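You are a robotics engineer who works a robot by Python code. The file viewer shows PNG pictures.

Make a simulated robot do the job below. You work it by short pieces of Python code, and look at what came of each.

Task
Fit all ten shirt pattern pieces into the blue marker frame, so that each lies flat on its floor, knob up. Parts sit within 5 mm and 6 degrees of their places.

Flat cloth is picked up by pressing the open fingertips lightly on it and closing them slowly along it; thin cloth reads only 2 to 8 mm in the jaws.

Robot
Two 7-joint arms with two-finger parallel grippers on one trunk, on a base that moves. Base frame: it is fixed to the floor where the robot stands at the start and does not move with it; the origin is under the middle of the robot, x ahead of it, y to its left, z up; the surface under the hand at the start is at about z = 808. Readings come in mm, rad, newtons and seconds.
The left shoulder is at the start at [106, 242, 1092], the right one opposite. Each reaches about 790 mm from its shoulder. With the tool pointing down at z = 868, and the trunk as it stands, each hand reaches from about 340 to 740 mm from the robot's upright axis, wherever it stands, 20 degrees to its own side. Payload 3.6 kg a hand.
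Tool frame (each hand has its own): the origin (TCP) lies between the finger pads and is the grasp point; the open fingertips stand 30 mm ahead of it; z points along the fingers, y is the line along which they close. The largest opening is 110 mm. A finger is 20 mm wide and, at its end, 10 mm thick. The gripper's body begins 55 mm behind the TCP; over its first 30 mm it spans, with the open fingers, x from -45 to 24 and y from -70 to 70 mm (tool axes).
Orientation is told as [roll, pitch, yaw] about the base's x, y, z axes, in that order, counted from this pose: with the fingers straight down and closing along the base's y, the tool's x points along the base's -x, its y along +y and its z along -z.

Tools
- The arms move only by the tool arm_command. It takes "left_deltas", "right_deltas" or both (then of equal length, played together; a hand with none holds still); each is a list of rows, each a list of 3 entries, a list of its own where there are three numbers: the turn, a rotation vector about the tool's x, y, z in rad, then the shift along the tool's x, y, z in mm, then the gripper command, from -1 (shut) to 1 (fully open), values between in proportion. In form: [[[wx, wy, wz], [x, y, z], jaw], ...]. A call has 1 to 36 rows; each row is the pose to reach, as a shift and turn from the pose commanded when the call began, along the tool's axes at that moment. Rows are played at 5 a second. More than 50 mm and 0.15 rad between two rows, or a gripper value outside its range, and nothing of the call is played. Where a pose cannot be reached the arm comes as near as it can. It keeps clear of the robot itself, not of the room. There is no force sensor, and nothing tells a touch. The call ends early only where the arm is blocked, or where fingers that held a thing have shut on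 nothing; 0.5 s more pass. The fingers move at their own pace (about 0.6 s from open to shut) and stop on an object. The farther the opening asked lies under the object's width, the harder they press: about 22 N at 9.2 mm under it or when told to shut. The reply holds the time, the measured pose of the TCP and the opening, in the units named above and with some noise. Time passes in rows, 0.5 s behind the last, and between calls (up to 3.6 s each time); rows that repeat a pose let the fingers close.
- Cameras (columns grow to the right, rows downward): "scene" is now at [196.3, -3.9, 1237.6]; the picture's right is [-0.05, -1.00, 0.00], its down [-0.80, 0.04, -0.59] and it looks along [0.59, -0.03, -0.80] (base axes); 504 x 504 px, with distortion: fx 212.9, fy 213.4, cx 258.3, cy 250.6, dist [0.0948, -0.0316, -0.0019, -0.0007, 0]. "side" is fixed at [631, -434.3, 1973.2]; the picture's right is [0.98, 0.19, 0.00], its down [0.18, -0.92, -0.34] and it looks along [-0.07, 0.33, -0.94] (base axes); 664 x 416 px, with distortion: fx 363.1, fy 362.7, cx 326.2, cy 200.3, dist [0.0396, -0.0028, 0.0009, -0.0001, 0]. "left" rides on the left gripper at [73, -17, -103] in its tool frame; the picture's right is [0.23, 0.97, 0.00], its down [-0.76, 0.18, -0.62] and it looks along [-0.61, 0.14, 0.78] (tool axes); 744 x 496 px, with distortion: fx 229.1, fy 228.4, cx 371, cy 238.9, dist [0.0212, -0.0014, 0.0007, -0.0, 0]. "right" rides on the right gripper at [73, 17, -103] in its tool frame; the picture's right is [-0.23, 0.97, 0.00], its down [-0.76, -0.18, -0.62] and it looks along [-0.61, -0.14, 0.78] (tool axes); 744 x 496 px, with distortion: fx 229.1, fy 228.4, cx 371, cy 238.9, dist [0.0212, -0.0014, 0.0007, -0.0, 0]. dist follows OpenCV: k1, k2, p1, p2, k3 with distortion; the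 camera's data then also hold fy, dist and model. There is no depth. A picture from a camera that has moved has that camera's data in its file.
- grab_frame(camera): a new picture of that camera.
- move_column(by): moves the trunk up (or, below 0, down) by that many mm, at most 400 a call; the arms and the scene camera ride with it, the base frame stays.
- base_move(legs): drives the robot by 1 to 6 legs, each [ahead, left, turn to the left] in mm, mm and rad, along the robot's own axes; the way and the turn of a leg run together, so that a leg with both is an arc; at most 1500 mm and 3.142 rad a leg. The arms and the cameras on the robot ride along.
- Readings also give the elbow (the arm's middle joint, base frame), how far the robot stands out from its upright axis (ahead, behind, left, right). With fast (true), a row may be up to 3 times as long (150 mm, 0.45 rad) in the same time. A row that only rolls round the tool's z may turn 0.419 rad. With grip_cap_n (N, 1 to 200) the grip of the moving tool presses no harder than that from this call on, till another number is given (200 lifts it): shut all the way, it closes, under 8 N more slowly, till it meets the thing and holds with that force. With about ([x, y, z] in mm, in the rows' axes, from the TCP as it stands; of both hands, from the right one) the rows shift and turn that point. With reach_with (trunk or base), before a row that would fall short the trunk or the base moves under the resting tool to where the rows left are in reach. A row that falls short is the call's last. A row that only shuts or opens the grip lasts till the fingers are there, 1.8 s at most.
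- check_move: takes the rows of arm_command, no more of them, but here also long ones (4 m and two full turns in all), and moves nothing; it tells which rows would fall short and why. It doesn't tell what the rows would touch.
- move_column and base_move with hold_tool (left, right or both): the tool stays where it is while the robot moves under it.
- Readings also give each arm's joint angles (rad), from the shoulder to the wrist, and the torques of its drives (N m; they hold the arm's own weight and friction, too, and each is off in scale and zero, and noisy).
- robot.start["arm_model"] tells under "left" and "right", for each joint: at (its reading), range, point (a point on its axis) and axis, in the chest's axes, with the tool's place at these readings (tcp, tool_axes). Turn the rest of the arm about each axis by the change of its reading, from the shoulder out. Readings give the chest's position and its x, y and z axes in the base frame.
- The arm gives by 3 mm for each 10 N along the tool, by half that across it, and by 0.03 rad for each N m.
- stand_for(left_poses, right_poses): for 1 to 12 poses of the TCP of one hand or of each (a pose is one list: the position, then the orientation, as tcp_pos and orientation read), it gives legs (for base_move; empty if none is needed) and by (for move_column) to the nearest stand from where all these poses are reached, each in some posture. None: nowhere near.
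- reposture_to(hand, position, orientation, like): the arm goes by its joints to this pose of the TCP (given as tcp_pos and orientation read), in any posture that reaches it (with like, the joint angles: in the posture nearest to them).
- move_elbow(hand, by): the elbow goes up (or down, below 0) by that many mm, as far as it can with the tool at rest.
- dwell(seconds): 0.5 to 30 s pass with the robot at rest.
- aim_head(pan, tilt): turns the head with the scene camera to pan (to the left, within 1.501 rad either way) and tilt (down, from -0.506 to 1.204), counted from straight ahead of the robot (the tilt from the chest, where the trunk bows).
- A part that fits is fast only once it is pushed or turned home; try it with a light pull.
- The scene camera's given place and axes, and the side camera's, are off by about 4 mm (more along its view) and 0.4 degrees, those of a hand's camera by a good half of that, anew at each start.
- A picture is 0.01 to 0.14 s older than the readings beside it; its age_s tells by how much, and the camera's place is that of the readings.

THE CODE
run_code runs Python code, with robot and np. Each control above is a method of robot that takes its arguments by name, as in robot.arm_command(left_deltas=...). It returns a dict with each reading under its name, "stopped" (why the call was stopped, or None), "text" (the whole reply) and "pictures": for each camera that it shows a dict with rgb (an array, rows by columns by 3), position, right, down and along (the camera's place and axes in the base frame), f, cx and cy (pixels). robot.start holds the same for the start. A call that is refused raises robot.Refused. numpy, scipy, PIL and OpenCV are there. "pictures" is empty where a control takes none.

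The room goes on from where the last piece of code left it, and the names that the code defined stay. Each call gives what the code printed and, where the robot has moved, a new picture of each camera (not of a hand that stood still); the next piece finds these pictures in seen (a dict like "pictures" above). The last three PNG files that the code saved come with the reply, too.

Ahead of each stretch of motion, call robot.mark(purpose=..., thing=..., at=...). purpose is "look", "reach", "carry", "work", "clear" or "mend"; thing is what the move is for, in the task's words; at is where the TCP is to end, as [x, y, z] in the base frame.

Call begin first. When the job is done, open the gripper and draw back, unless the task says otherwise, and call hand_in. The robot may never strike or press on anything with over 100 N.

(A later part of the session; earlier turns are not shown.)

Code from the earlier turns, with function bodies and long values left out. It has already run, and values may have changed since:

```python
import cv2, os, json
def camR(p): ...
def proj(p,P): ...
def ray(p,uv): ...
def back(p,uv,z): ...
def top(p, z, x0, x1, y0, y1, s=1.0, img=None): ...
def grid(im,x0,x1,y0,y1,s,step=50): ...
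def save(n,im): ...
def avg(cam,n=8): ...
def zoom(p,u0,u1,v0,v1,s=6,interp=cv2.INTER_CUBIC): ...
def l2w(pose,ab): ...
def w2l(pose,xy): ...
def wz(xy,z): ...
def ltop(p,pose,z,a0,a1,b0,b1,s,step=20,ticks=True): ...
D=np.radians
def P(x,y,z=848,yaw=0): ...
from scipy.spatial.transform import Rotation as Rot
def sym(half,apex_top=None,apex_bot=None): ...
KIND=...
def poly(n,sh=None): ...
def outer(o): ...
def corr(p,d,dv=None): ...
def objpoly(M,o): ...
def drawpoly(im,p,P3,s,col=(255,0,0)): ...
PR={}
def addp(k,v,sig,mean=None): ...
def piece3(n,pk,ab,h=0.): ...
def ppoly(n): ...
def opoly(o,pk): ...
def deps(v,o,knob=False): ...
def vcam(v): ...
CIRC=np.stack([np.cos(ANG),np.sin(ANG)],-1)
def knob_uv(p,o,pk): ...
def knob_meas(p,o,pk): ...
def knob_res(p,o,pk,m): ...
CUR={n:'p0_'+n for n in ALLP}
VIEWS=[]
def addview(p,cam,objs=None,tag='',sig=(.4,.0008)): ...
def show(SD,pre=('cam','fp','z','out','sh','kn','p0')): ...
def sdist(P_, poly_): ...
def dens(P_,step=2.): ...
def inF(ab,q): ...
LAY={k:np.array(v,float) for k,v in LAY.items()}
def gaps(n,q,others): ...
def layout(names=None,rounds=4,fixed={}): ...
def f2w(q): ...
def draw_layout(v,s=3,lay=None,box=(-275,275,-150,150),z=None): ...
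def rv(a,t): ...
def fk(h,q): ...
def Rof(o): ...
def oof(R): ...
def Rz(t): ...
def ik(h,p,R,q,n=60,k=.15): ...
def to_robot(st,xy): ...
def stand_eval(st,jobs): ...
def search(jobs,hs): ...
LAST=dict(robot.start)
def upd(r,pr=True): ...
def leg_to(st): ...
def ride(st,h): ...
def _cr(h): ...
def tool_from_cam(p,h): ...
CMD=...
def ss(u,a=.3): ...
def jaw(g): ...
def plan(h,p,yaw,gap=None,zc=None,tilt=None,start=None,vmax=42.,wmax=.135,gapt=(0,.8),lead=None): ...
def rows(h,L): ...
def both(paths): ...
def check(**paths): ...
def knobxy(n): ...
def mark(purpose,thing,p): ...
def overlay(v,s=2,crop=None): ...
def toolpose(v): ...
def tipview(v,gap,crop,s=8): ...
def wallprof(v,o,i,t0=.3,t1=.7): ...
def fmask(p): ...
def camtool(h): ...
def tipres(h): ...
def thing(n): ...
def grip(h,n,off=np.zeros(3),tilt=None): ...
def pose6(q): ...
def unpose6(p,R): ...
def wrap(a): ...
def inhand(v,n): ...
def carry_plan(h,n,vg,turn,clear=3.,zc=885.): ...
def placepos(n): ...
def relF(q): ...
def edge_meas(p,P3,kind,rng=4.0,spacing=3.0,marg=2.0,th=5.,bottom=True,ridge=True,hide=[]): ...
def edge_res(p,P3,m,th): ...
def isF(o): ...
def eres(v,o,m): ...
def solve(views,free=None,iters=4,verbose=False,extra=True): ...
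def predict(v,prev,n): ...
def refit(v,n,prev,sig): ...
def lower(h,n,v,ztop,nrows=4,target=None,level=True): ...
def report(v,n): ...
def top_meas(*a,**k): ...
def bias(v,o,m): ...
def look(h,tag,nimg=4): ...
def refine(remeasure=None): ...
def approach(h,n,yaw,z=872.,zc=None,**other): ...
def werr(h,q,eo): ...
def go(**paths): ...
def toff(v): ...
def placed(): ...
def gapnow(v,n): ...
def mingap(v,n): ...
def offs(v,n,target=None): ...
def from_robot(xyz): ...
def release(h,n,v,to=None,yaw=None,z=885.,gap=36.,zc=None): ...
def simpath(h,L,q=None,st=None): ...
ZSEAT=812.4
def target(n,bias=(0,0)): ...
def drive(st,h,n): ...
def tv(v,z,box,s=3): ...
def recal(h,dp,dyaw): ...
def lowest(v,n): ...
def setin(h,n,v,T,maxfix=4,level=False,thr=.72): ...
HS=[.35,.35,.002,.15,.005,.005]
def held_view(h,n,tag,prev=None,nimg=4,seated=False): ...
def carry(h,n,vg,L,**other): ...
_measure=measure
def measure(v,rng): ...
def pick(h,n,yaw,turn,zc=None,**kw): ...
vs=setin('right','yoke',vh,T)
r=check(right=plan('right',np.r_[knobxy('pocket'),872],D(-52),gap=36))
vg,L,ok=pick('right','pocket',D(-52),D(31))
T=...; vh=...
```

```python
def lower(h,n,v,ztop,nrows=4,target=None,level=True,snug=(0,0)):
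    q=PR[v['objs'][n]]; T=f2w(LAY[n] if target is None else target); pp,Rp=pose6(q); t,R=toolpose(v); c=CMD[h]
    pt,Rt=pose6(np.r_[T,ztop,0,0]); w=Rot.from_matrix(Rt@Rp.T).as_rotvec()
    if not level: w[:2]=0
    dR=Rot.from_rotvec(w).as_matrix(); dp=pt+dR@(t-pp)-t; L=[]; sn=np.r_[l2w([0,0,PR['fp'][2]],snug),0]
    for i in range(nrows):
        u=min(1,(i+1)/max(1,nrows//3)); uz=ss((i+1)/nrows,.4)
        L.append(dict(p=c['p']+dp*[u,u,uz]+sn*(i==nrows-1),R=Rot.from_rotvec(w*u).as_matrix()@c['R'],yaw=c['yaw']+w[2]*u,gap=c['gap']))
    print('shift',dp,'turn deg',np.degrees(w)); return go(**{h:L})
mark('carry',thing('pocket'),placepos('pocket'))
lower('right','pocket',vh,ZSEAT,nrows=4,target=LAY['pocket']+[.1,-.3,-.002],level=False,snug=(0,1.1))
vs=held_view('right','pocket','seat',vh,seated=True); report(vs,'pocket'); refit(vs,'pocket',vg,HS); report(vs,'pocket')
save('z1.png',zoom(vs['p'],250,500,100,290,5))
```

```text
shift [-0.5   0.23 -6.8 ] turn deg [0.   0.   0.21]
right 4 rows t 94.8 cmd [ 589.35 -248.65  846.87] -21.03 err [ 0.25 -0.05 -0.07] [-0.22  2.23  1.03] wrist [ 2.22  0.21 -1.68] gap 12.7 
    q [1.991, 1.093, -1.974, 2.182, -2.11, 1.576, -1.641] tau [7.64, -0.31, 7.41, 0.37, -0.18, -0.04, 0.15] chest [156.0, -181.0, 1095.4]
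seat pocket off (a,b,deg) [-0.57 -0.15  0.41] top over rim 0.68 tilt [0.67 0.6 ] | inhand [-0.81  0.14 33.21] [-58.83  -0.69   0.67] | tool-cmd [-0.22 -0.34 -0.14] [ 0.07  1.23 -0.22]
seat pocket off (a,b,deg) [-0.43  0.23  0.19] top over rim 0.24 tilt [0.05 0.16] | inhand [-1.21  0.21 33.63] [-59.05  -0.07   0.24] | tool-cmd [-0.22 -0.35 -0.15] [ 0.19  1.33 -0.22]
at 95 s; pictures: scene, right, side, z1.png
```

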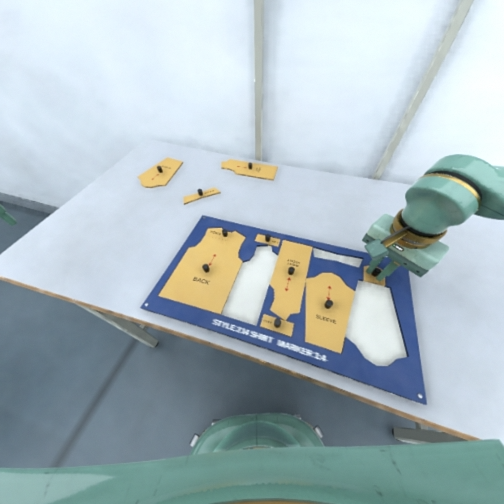

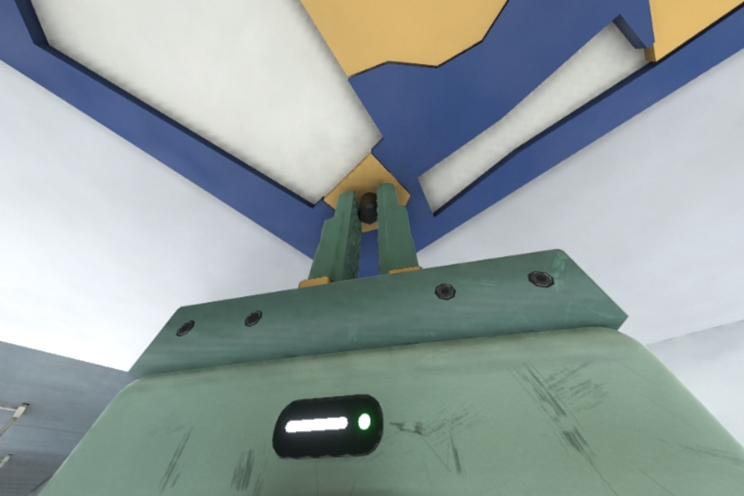

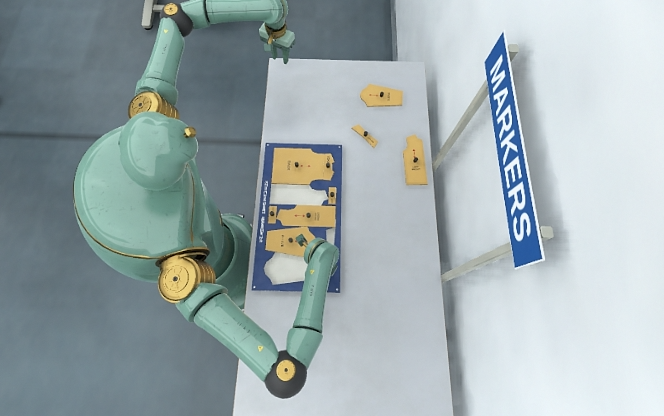

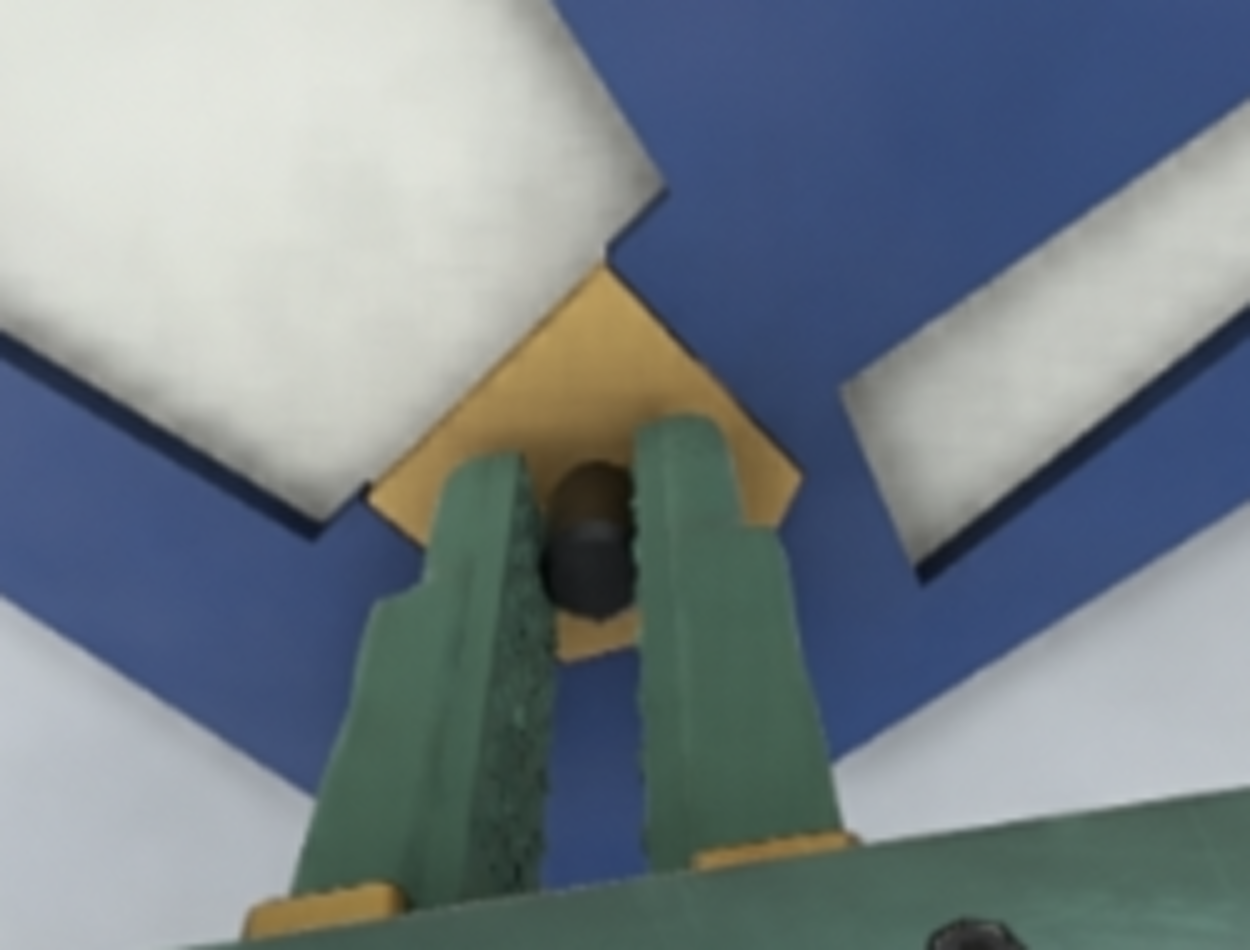

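```python
def release(h,n,v,to=None,yaw=None,z=885.,gap=36.,zc=None,down=0.):
    c0=dict(CMD[h],p=CMD[h]['p']-[0,0,down]); c=dict(c0,gap=26.)
    L=([c0] if down else [])+[c]+(plan(h,np.r_[c['p'][:2],z],c['yaw'],gap=gap,start=c) if to is None else plan(h,to,yaw,gap=gap,start=c,zc=zc or to[2],lead=3.,gapt=(.3,1)))
    mark('clear',thing(n),L[-1]['p']); go(**{h:L})
    addp('p1_'+n,PR[v['objs'][n]][:3],[.7,.7,.01]); CUR[n]='p1_'+n
release('right','pocket',vs,to=from_robot([410,-350,950]),yaw=CMD['right']['yaw'],gap=110,down=1.0)
look('right','park')
ST3=np.array([55,100,D(-35)])
print(stand_eval(ST3,[('left','lf'),('left','slB'),('left','collar')]))
drive(ST3,'left','lf')
SD=refine(VIEWS[-8:]); show(SD,('cam','z','th','fp','p0_lf'))
print({n:((q-LAY[n])[:2],round(np.degrees(wrap(q[2]-LAY[n][2])),2)) for n,q in placed().items()})
yawl=PR['p0_lf'][2]-np.pi/2
L=plan('left',np.r_[knobxy('lf'),872],yawl,gap=36); check(left=L); Q=simpath('left',L); print(Q[-1],np.degrees([yawl,CMD['left']['yaw']]))
L2=plan('left',placepos('lf'),yawl-D(92.6),zc=885,start=dict(L[-1],p=L[-1]['p']-[0,0,33])); print(len(L2),simpath('left',L2,Q[-1,:7])[[0,6,12,-1]])
ps=corr(avg('side',4),PR['cam_side']); s=8
im=np.ascontiguousarray(np.clip(cv2.resize(ps['rgb'],None,fx=s,fy=s,interpolation=cv2.INTER_CUBIC),0,255).astype(np.uint8))
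for dz in(80,190): drawpoly(im,ps,wz(CMD['left']['p'][:2]+CIRC*60,CMD['left']['p'][2]+dz),s)
save('z1.png',im[50*s:190*s,310*s:470*s])
```

```text
right 10 rows t 97.6 cmd [ 608.   -328.22  950.  ] -21.03 err [0.4  1.92 0.3 ] [1.43 3.74 2.03] wrist [ 4.34 -0.71 -1.54] gap 109.7 
    q [2.335, 1.36, -1.969, 2.196, -2.054, 1.955, -2.08] tau [5.24, -3.1, 7.66, -1.8, -0.11, 0.01, 0.16] chest [155.9, -181.1, 1095.8]
park tool-cmd [ 0.91  1.42 -0.27] [-1.36  5.53  0.97]
(array([0.36, 0.27, 0.63, 0.34, 0.51, 0.73]), array([[586.22, 526.49],
       [394.12, 132.45],
       [314.72, 640.57],
       [566.13, -51.18],
       [391.33, 474.41],
       [598.65,  96.43]]))
leg [-42.02036780559225, 340.58090380752185, -1.1238652381980154]
stopped: None t 101.1 base [57.3, 93.0, -0.623] chest [128.0, 43.5, 1095.9]
  left [762.7, 180.4, 931.3] [0.001, 0.008, 0.156] gap 34.9 q [2.072, 1.23, -1.82, 1.489, 2.281, -1.918, 1.648]
  right [184.2, -429.1, 950.2] [-0.003, 0.006, -1.51] gap 109.7 q [2.334, 1.36, -1.969, 2.196, -2.054, 1.955, -2.079]
drive tool-cmd [ 0.13 -3.51  0.04] [ 0.06  6.08 -8.67]
drive tool-cmd [-3.13  0.08 -0.89] [ 3.12  3.1  -5.86]
n 45508 mad 0.114
cam_left [ 0.67 -3.23 -2.78 -1.34  3.56  0.5 ] +- [0.14 0.16 0.18 0.4  0.41 0.44]
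cam_right [ 2.05 -0.46  5.18 -1.78 -3.64 -3.8 ] +- [0.1  0.11 0.12 0.28 0.33 0.36]
cam_scene [ 1.06  0.39  4.46 -1.7  -1.15 -5.88] +- [0.31 0.32 0.3  0.61 0.59 0.57]
cam_side [ 2.54  0.06 -2.06  0.    5.93 -4.3 ] +- [2.12 1.78 0.87 1.32 1.67 0.79]
fp [479.52 -76.43   9.72] +- [0.09 0.08 0.02]
p0_lf [837.27 195.12 102.48] +- [0.24 0.38 0.29]
th [4.86 5.83] +- [0.04 0.03]
zf [812.83] +- [0.06]
zp [804.12] +- [0.06]
zq [812.33] +- [0.06]
{'back': (array([-0.26,  0.1 ]), np.float64(0.18)), 'yoke': (array([-0.16, -0.41]), np.float64(0.19)), 'rf': (array([ 0.22, -0.28]), np.float64(-0.16)), 'slA': (array([-0.3 ,  0.14]), np.float64(-0.01)), 'cuff1': (array([ 0.25, -0.47]), np.float64(-0.13)), 'cuff2': (array([0.35, 0.39]), np.float64(-0.07)), 'pocket': (array([-0.16,  0.41]), np.float64(0.1))}
6 rows: every row is in reach
[ 1.86  1.03 -1.78  0.99  2.22 -1.74  1.32  0.  ] [12.48  9.05]
19 [[ 1.8   1.02 -1.78  0.97  2.19 -1.66  1.28  0.  ]
 [ 1.92  1.19 -1.76  1.66  2.15 -1.78  1.37  0.  ]
 [ 1.9   0.99 -1.73  2.21  2.1  -1.77  1.34  0.  ]
 [ 1.78  0.72 -1.74  2.28  1.95 -1.73  1.33  0.  ]]
at 101 s; pictures: scene, right, left, side, z1.png
```

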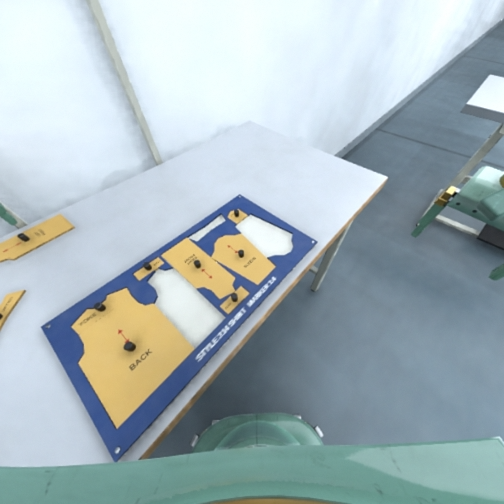

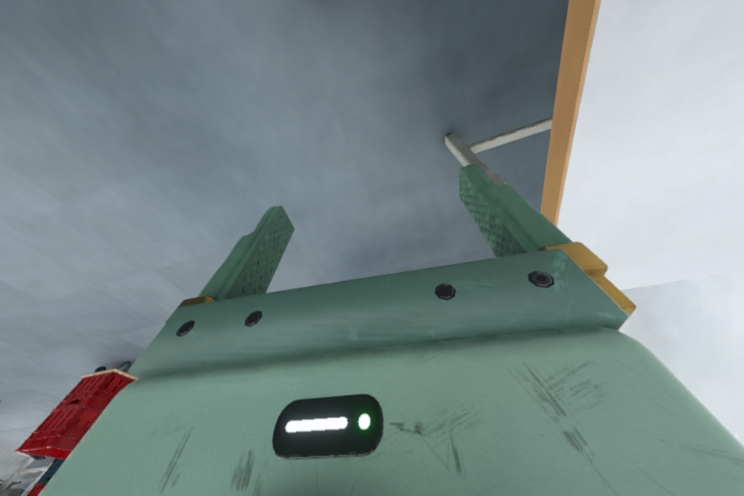

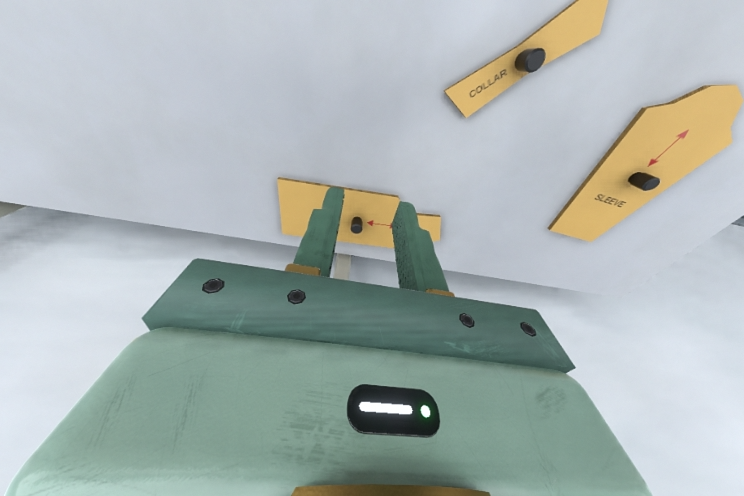

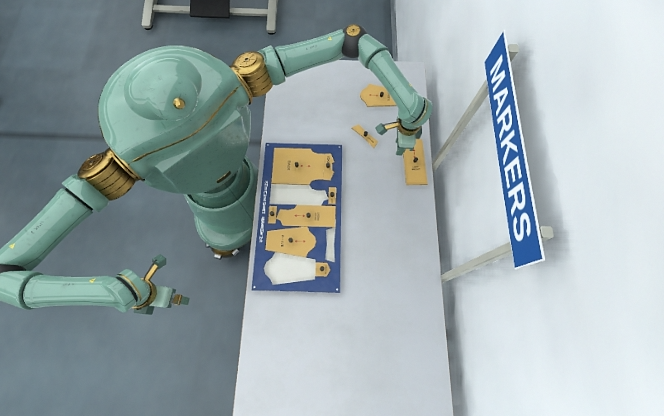

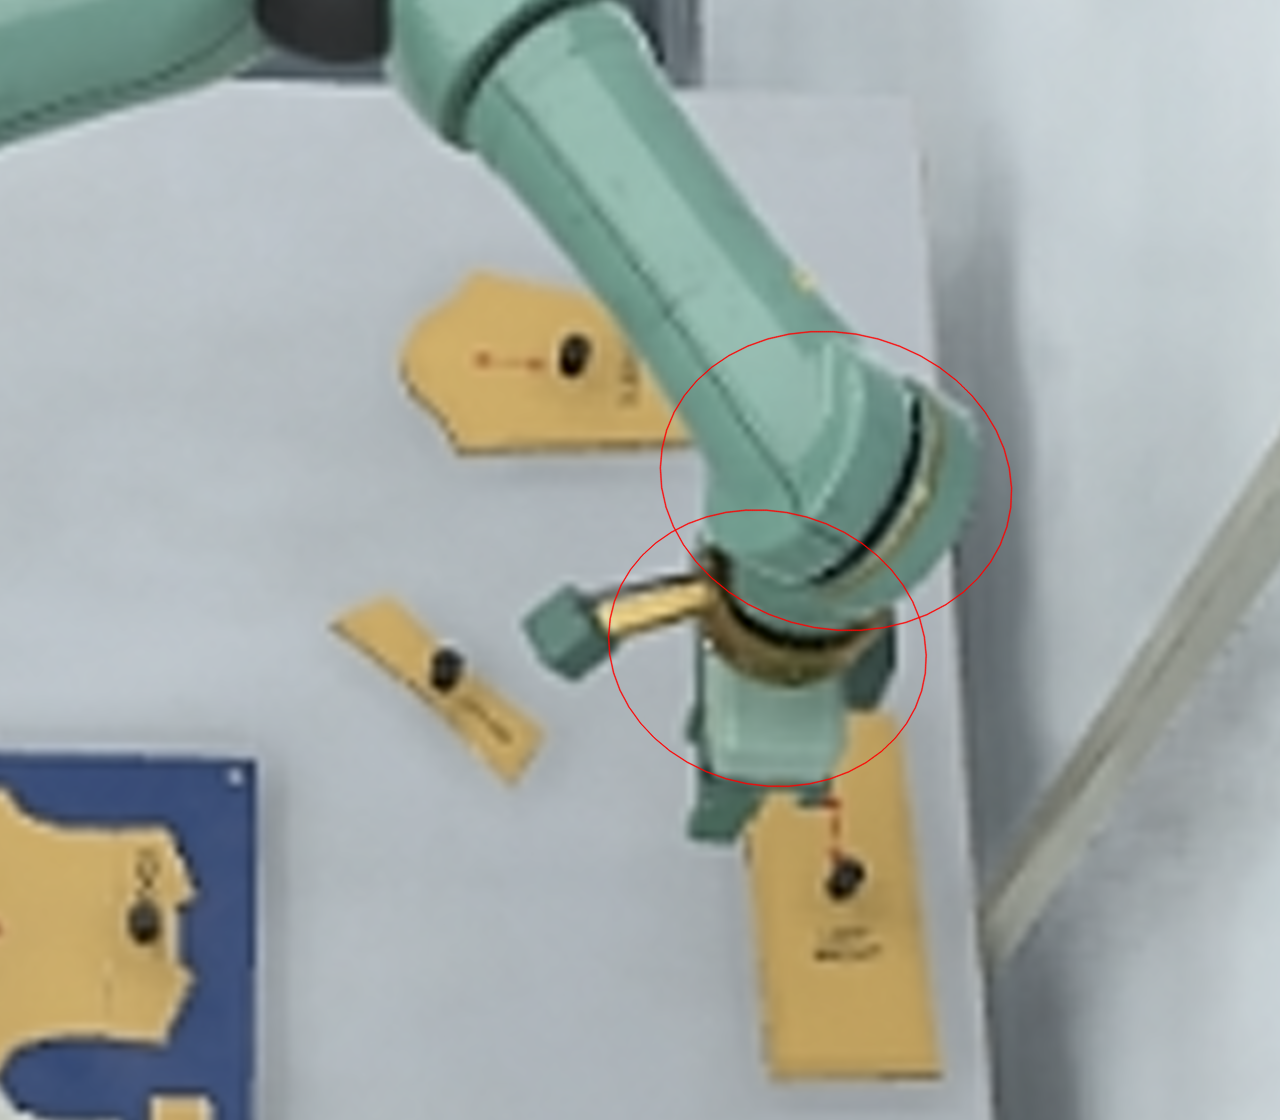

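```python
ZSEAT=PR['zq'][0]-.6; ZG=838.
recal('left',np.zeros(3),-.002)
vg,L,ok=pick('left','lf',yawl,D(-93))
post=np.array([[916,204.]])
q=PR[vg['objs']['lf']]; print('piece to post centre',min(sdist(post,l2w([*w['p'][:2],q[2]+w['yaw']-CMD['left']['yaw']],ppoly('lf')))[0] for w in L))
if ok:
    L=carry_plan('left','lf',vg,D(-93),clear=3.)
    vh=carry('left','lf',vg,L); layout(['lf'],rounds=1); T=target('lf'); report(vh,'lf'); gapnow(vh,'lf')
    save('z1.png',overlay(vh,2,(0,744,0,400)))
```

```text
left 6 rows t 102.7 cmd [837.42 194.97 872.  ] 12.48 err [ 0.18 -0.87  1.9 ] [ 0.44  7.27 -0.78] wrist [ 7.4  -8.54  2.62] gap 34.9 
    q [1.868, 1.04, -1.784, 1.002, 2.227, -1.745, 1.332] tau [13.78, 0.06, 5.32, -0.76, -0.02, 0.14, 0.01] chest [127.7, 43.3, 1095.9]
pre_lf tool-cmd [-0.49 -0.64 -0.36] [-0.06  7.06 -3.52]
n 45825 mad 0.114
lf [837.42 195.17 102.48] knob [837.6  195.02] True shape [-35.18 -90.01  39.09 -90.16  38.67  41.43  25.89  50.25  19.83  69.27  21.66  97.09 -12.8  108.97 -18.71  93.34 -35.56  85.17] toff [-0.32 -0.63 -0.33]
left 5 rows t 104.2 cmd [837.79 195.4  838.  ] 12.48 err [-1.59  0.5  -0.3 ] [-1.5   6.84 -2.77] wrist [ 7.77 -6.55 -0.95] gap 12.7 
    q [1.789, 1.033, -1.773, 0.988, 2.187, -1.653, 1.281] tau [12.52, 0.26, 5.23, -1.19, 0.18, 0.12, -0.1] chest [127.7, 43.2, 1095.9]
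grip lf off (a,b,deg) [-146.18  414.89   92.83] top over rim -8.60 tilt [-0.03 -0.03] | inhand [-1.56  0.22 33.68] [ 0.2  -0.22 -0.08] | tool-cmd [-1.01  0.61 -0.09] [-0.08  4.6  -2.27]
19 rows: every row is in reach
piece to post centre 42.856180155353
left 19 rows t 108.9 cmd [453.34 -16.21 854.51] -80.35 err [0.26 0.21 2.89] [ 1.95  6.42 -0.62] wrist [ 5.17  2.88 -2.85] gap 12.7 
    q [1.845, 0.73, -1.773, 2.3, 1.991, -1.702, 1.318] tau [11.99, 0.18, 6.25, 0.0, 0.08, 0.06, -0.02] chest [127.7, 43.2, 1095.9]
n 46649 mad 0.114
lf [-62.41 -15.5 ] {'frame': np.float64(0.3), 'back': np.float64(0.4), 'rf': np.float64(0.4), 'cuff1': np.float64(0.9)}
target off [ 0.03 -0.01  0.07] {'frame': 0.34, 'back': 0.55, 'rf': 0.85, 'cuff1': 0.41}
hover lf off (a,b,deg) [-0.35  0.52  0.08] top over rim 10.33 tilt [ 0.17 -0.52] | inhand [-1.53  0.29 33.74] [ 0.16 -0.24 -0.18] | tool-cmd [0.5  0.56 2.4 ] [ 0.16  5.92 -0.38]
gaps now {'frame': -0.11, 'back': 0.17, 'rf': 1.25, 'cuff1': -0.12}
at 109 s; pictures: scene, left, side, z2.png, z1.png
```

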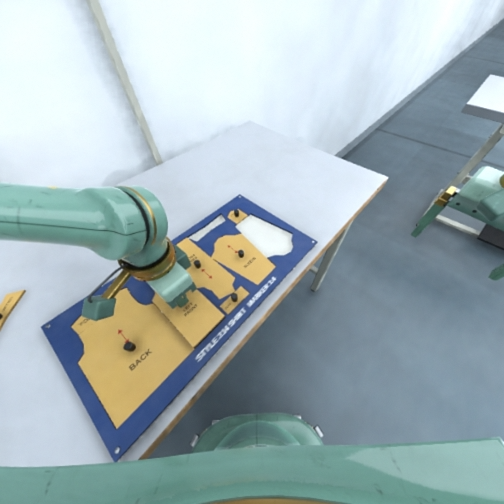

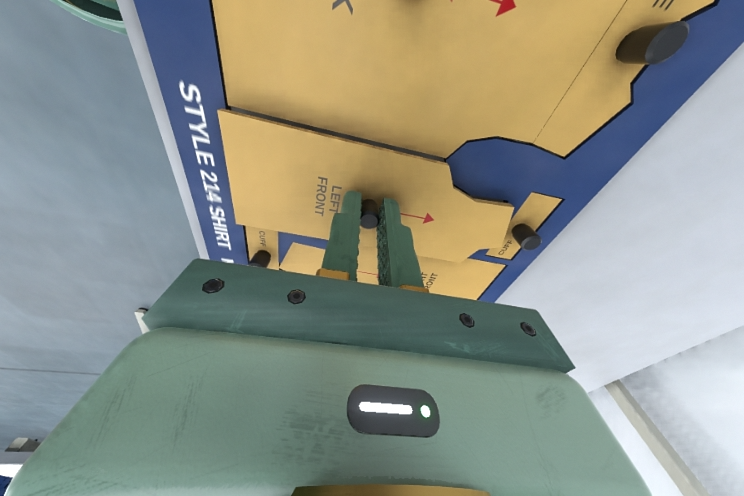

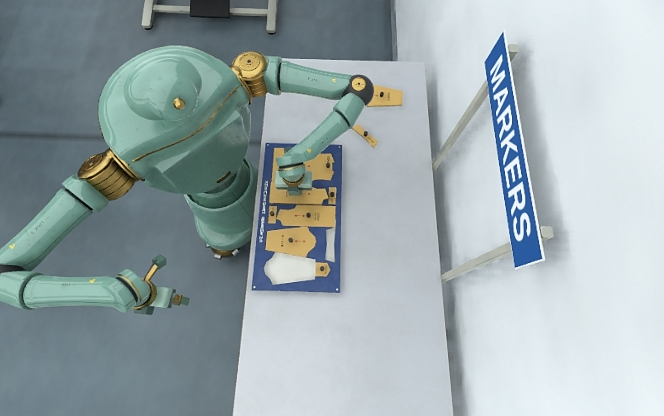

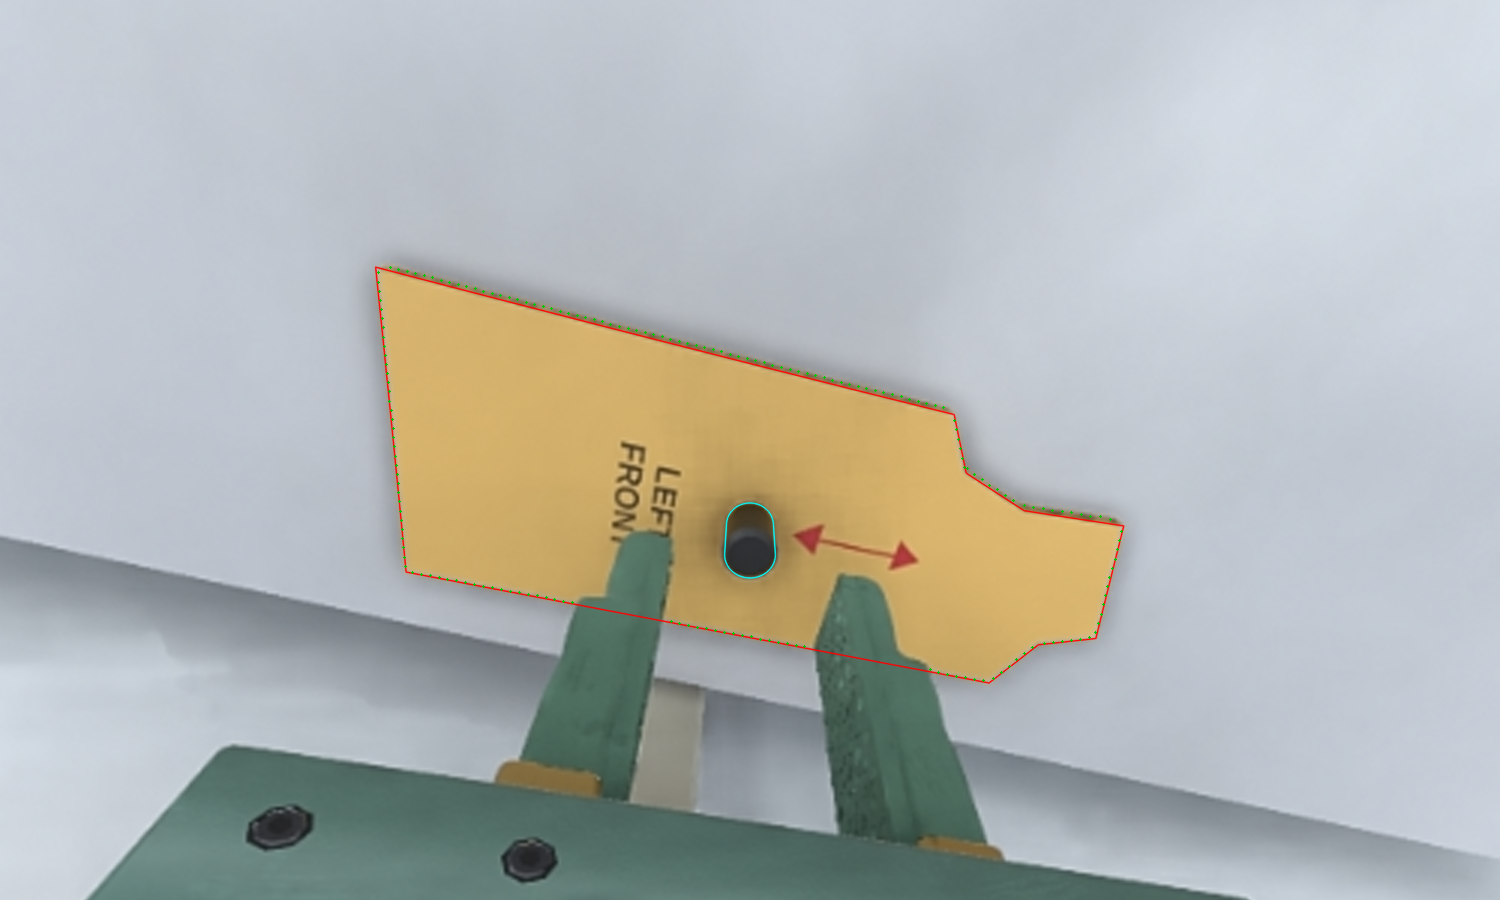

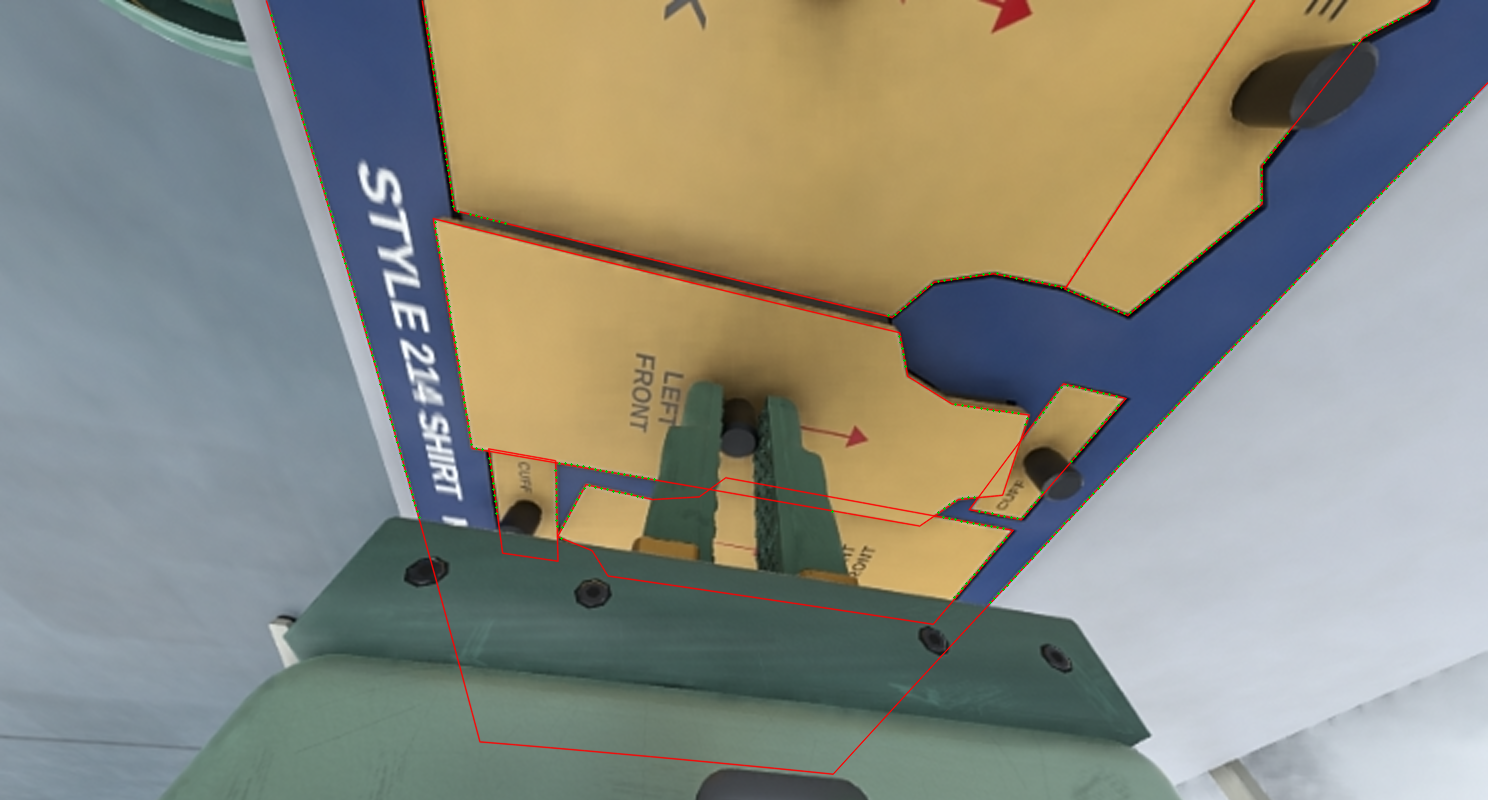

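```python
vs=setin('left','lf',vh,T,thr=.55)
```

```text
offs 0.67 underside 4.38..6.25
shift [-0.46 -0.47 -3.78] turn deg [ 0.    0.   -0.01]
left 2 rows t 109.5 cmd [452.88 -16.67 850.73] -80.36 err [0.42 1.47 4.37] [0.31 4.11 0.52] wrist [ 2.31  2.88 -1.28] gap 12.7 
    q [1.838, 0.728, -1.777, 2.3, 1.979, -1.7, 1.319] tau [11.24, -0.16, 6.01, 0.51, -0.01, 0.16, -0.04] chest [127.7, 43.1, 1095.9]
rim lf off (a,b,deg) [-0.87  0.79  0.13] top over rim 8.05 tilt [ 0.18 -0.45] | inhand [-1.5   0.27 33.73] [ 0.16 -0.22 -0.15] | tool-cmd [1.14 1.57 3.89] [-0.17  5.31  0.62]
gaps now {'frame': -0.64, 'back': -0.27, 'rf': 1.84, 'cuff1': -0.4}
   offs 1.32 underside 2.22..3.87
shift [-0.63 -1.03 -1.62] turn deg [ 0.    0.   -0.06]
left 2 rows t 110.0 cmd [452.25 -17.7  849.11] -80.42 err [-0.45  0.4   3.59] [2.29 4.45 1.55] wrist [4.54 1.05 0.32] gap 12.7 
    q [1.834, 0.719, -1.777, 2.295, 1.974, -1.698, 1.323] tau [11.26, 0.15, 5.95, 0.22, -0.01, 0.14, 0.0] chest [127.7, 43.0, 1095.9]
rim lf off (a,b,deg) [ 0.49 -0.16  0.11] top over rim 6.24 tilt [ 0.07 -0.5 ] | inhand [-1.43  0.35 33.68] [ 0.14 -0.18 -0.2 ] | tool-cmd [1.01 0.97 3.66] [1.12 5.53 1.58]
gaps now {'frame': 0.03, 'back': 1.06, 'rf': 0.45, 'cuff1': 0.54}
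   offs 0.55 underside 0.31..2.07
shift [ 0.05  0.33 -7.36] turn deg [ 0.    0.   -0.03]
left 3 rows t 110.8 cmd [452.3  -17.37 841.75] -80.44 err [ 0.7  -0.13  6.75] [-1.17  6.9   0.99] wrist [ 2.1   6.63 -2.65] gap 12.8 
    q [1.82, 0.723, -1.778, 2.292, 1.958, -1.691, 1.314] tau [6.74, -0.15, 2.51, 0.64, 0.25, 0.61, 0.02] chest [128.4, 43.4, 1096.0]
seat lf off (a,b,deg) [ 0.01 -0.65  0.  ] top over rim 2.27 tilt [ 0.63 -1.64] | inhand [-0.78  0.1  33.45] [ 0.08 -0.66 -1.19] | tool-cmd [0.82 0.49 6.81] [-0.74  7.7   1.5 ]
at 111 s; pictures: scene, left, side, z1.png
```

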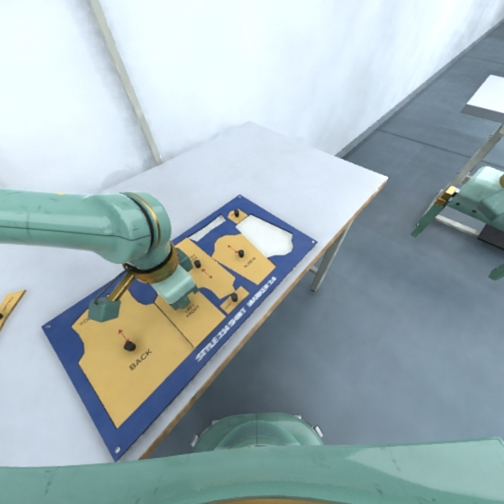

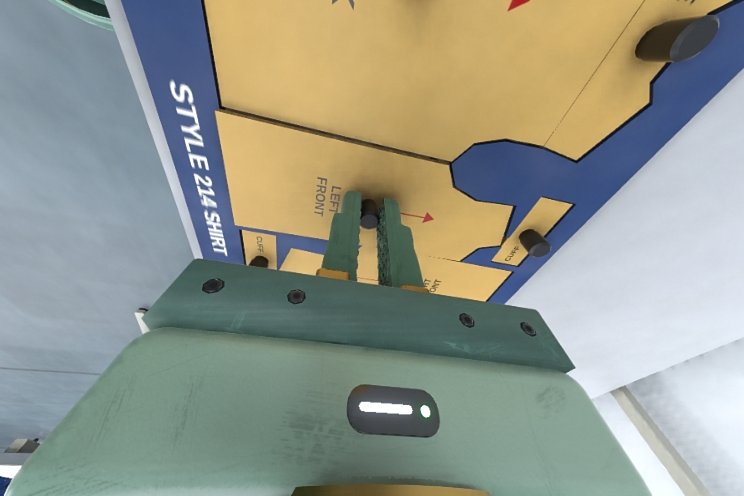

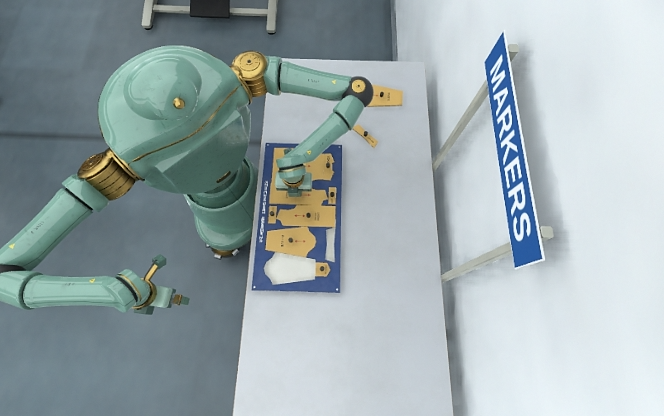

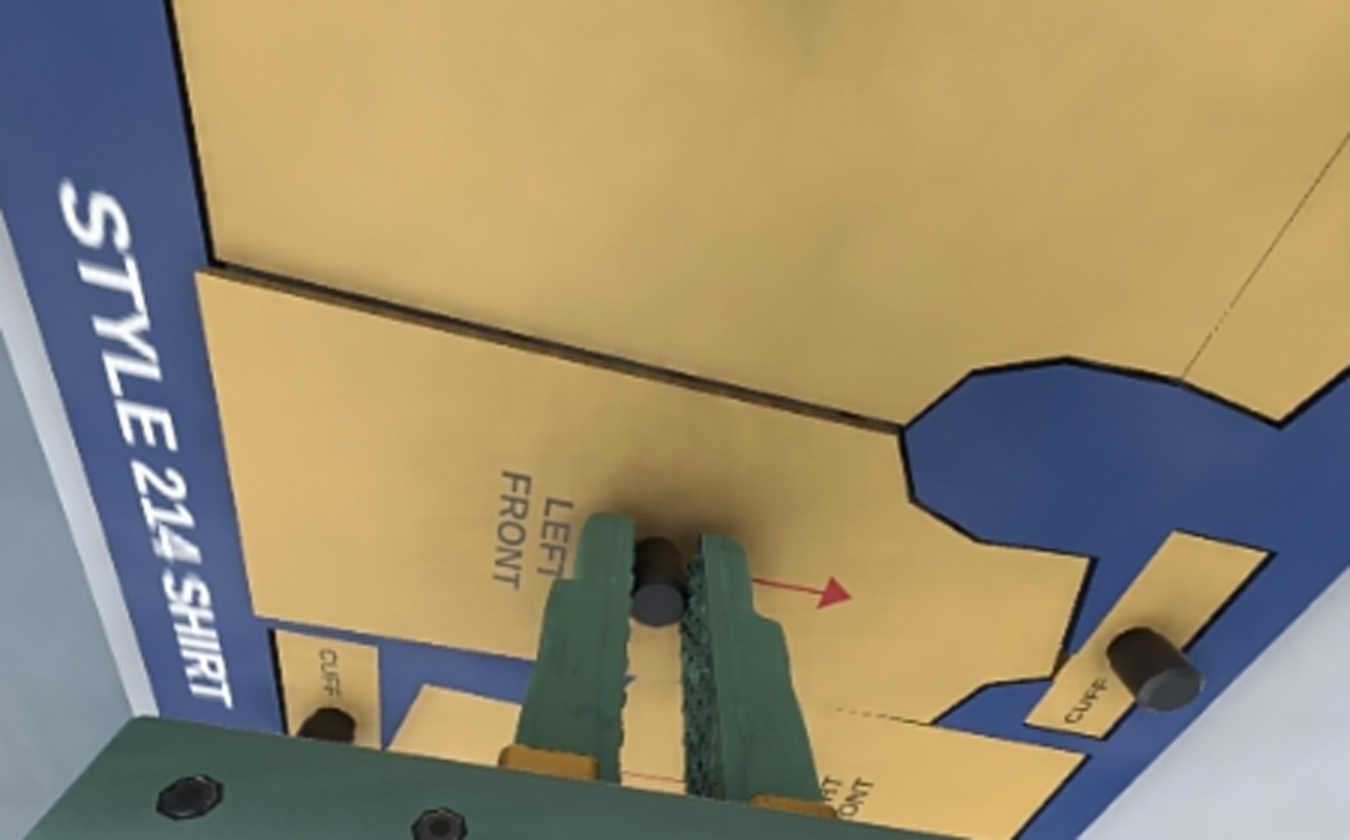

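```python
def nudge(h,steps):
    c=CMD[h]; L=[dict(c,p=c['p']+np.r_[l2w([0,0,PR['fp'][2]],s[:2]),s[2]]) for s in steps]; return go(**{h:L})
mark('mend',thing('lf'),placepos('lf'))
nudge('left',[(0,.2,2.0),(-.3,.9,2.2),(-.3,.9,1.6)])
v=held_view('left','lf','seat',vs,seated=True); report(v,'lf'); print(lowest(v,'lf'))
if lowest(v,'lf')[1]<-.5:
    lower('left','lf',v,ZSEAT,nrows=1,target=(T+relF(PR[v['objs']['lf']]))/2,level=False)
    v=held_view('left','lf','seat',v,seated=True); report(v,'lf'); print(lowest(v,'lf'))
vs=v
save('z1.png',zoom(v['p'],150,600,20,300,3))
```

```text
left 3 rows t 111.5 cmd [453.13 -16.92 843.35] -80.44 err [0.07 0.22 3.05] [2.63 2.47 1.  ] wrist [ 3.97 -0.87  0.8 ] gap 12.7 
    q [1.817, 0.723, -1.784, 2.295, 1.948, -1.693, 1.321] tau [11.06, 0.72, 6.05, 0.16, 0.17, 0.17, -0.07] chest [128.8, 43.0, 1095.7]
seat lf off (a,b,deg) [-0.32  0.01 -0.01] top over rim -0.09 tilt [ 0.05 -0.38] | inhand [-1.38  0.34 33.13] [ 0.06 -0.13 -0.22] | tool-cmd [0.08 0.98 2.53] [0.85 3.   1.35]
(np.float64(-5.807608711519947), np.float64(-4.460776641217194))
shift [ 0.02 -0.18 -1.02] turn deg [0.   0.   0.04]
left 1 rows t 111.9 cmd [453.15 -17.1  842.33] -80.4 err [0.35 0.1  3.77] [0.65 2.14 1.27] wrist [1.71 0.98 0.51] gap 12.7 
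    q [1.815, 0.721, -1.784, 2.293, 1.946, -1.691, 1.319] tau [10.1, 0.05, 4.65, 0.16, 0.18, 0.26, -0.05] chest [128.6, 43.2, 1095.8]
seat lf off (a,b,deg) [-0.19  0.16  0.05] top over rim -0.10 tilt [ 0.04 -0.35] | inhand [-1.31  0.28 33.09] [ 0.06 -0.1  -0.18] | tool-cmd [0.31 1.   3.5 ] [0.61 3.06 1.85]
(np.float64(-5.751223902475317), np.float64(-4.529531888210727))
at 112 s; pictures: scene, left, side, z1.png
```

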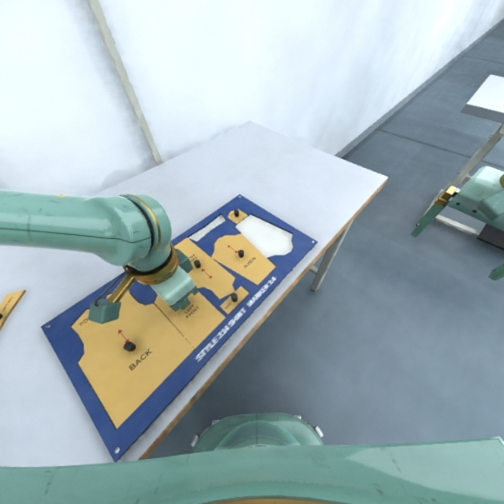

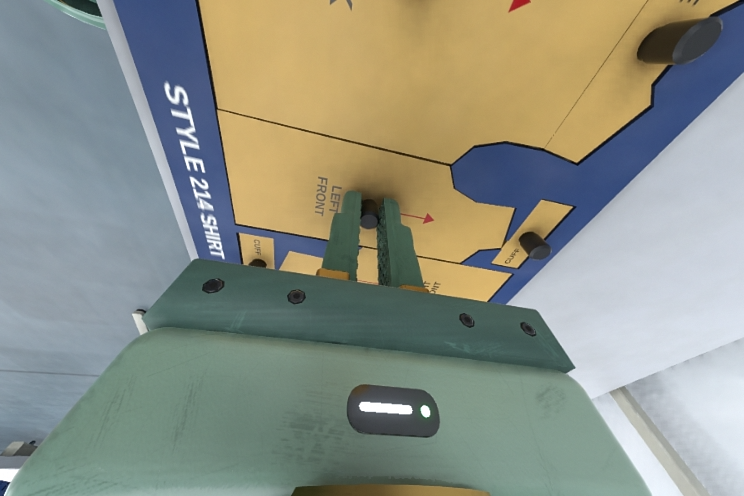

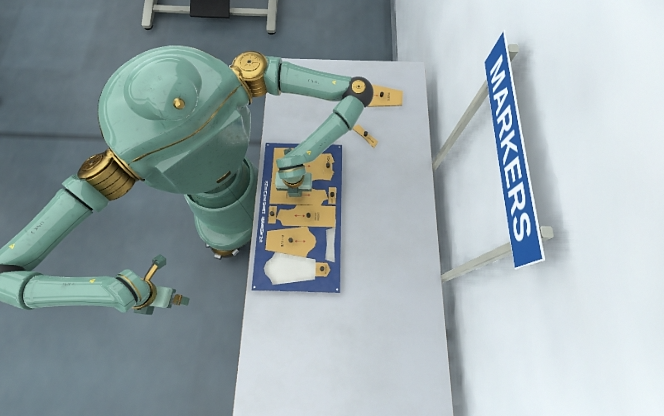

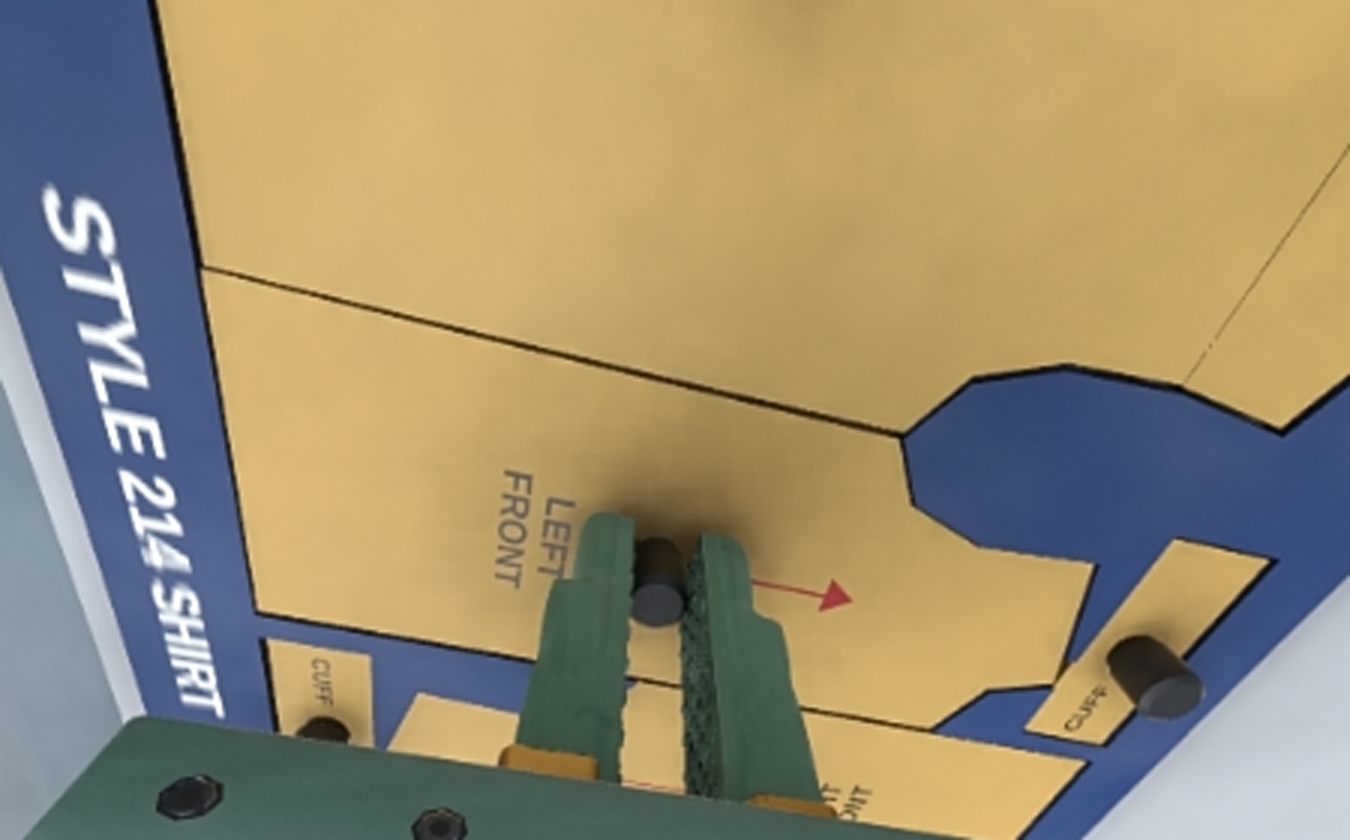

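```python
def release(h,n,v,to=None,yaw=None,z=885.,gap=36.,zc=None,down=0.):
    c0=dict(CMD[h],p=CMD[h]['p']-[0,0,down]); c=dict(c0,gap=26.)
    L=([c0] if down>0 else [])+[c]+(plan(h,np.r_[c['p'][:2],z],c['yaw'],gap=gap,start=c) if to is None else plan(h,to,yaw,gap=gap,start=c,zc=zc or to[2],lead=3.,gapt=(.3,1)))
    mark('clear',thing(n),L[-1]['p']); go(**{h:L})
    addp('p1_'+n,PR[v['objs'][n]][:3],[.7,.7,.01]); CUR[n]='p1_'+n
release('left','lf',vs,down=-1.)
yawc=PR['p0_collar'][2]-2*np.pi
r=check(left=plan('left',np.r_[knobxy('collar'),872],yawc,gap=36)); assert 'every row' in r['text']
def pick(h,n,yaw,turn,zc=None,**kw):
    vp=approach(h,n,yaw,zc=zc,**kw); SD=refine([vp])
    print(n,PR[CUR[n]]*[1,1,57.296],'knob',knobxy(n),n in vp['k'],'shape',PR['sh_'+KIND[n]],'toff',toff(vp))
    save('z2.png',overlay(vp,3,(120,620,10,310)))
    assert np.linalg.norm(knobxy(n)-CMD[h]['p'][:2])<4 and len(vp['m'].get(n,[]))>20
    grip(h,n,toff(vp)*[.7,.7,.5])
    vg=held_view(h,n,'grip'); report(vg,n)
    assert 11<LAST[h+'_finger_gap']<14.5
    L=carry_plan(h,n,vg,turn,clear=2.3); r=check(**{h:L})
    return vg,L,'every row is in reach' in r['text']
vg,L,ok=pick('left','collar',yawc,D(135))
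if ok:
    vh=carry('left','collar',vg,L); layout(['collar'],rounds=1); T=target('collar'); report(vh,'collar'); gapnow(vh,'collar')
    save('z1.png',overlay(vh,2,(0,744,0,400)))
```

```text
left 5 rows t 113.3 cmd [453.15 -17.1  885.  ] -80.4 err [0.25 1.8  3.3 ] [2.62 2.47 1.27] wrist [ 3.98 -0.91  1.2 ] gap 35.1 
    q [1.936, 0.731, -1.751, 2.313, 2.103, -1.728, 1.326] tau [11.23, -0.44, 5.61, -0.14, 0.04, 0.13, 0.02] chest [128.8, 43.0, 1095.7]
12 rows: every row is in reach
left 12 rows t 116.1 cmd [647.62 264.07 872.  ] -124.83 err [0.28 1.13 1.7 ] [-1.75  9.74  0.62] wrist [11.61 -5.59  2.39] gap 35.1 
    q [1.751, 1.684, -1.609, 2.026, 2.098, -1.787, -0.653] tau [4.79, 0.66, 6.43, 0.24, -0.06, 0.04, 0.0] chest [128.9, 43.3, 1095.7]
pre_collar tool-cmd [0.38 0.82 0.28] [-1.83 11.51 -0.44]
n 49557 mad 0.113
collar [647.78 264.25 235.17] knob [647.67 264.1 ] True shape [ 49.72 -15.1   58.51  15.02  11.06 -11.11] toff [0.47 0.99 0.32]
left 5 rows t 117.8 cmd [647.34 263.41 837.84] -124.83 err [ 0.06 -0.01  1.76] [-4.36  4.25  0.65] wrist [ 5.4   1.62 -1.24] gap 12.6 
    q [1.695, 1.669, -1.669, 2.018, 1.986, -1.641, -0.705] tau [5.24, 1.35, 6.45, 0.08, 0.02, 0.07, -0.02] chest [128.9, 43.2, 1095.7]
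grip collar off (a,b,deg) [-413.99  118.13 -134.64] top over rim -8.74 tilt [-0.02 -0.05] | inhand [ 0.56  0.04 34.93] [-90.11   0.12  -0.49] | tool-cmd [-0.15 -0.06  1.21] [-5.26  5.84  0.05]
24 rows: every row is in reach
left 24 rows t 122.9 cmd [ 600.98 -164.3   855.09] 9.81 err [-1.48  0.3   2.21] [-0.19  7.07 -4.27] wrist [ 7.09  0.4  -6.07] gap 12.6 
    q [1.895, 0.36, -1.85, 1.356, 2.185, -1.604, 2.239] tau [16.91, 1.05, 6.51, -0.85, -0.04, 0.14, -0.01] chest [128.9, 43.0, 1095.6]
n 50677 mad 0.113
collar [107.3  104.53] {'frame': np.float64(0.4), 'rf': np.float64(1.4)}
target off [0.03 0.01 0.01] {'frame': 0.46, 'rf': 0.77}
hover collar off (a,b,deg) [-0.92 -0.69 -0.17] top over rim 9.09 tilt [-0.27 -0.75] | inhand [ 0.52 -0.34 34.85] [-90.09   0.16  -0.45] | tool-cmd [-0.5   0.95  1.69] [ 1.03  5.54 -3.24]
gaps now {'frame': -0.65, 'rf': 0.03}
at 123 s; pictures: scene, left, side, z2.png, z1.png
```

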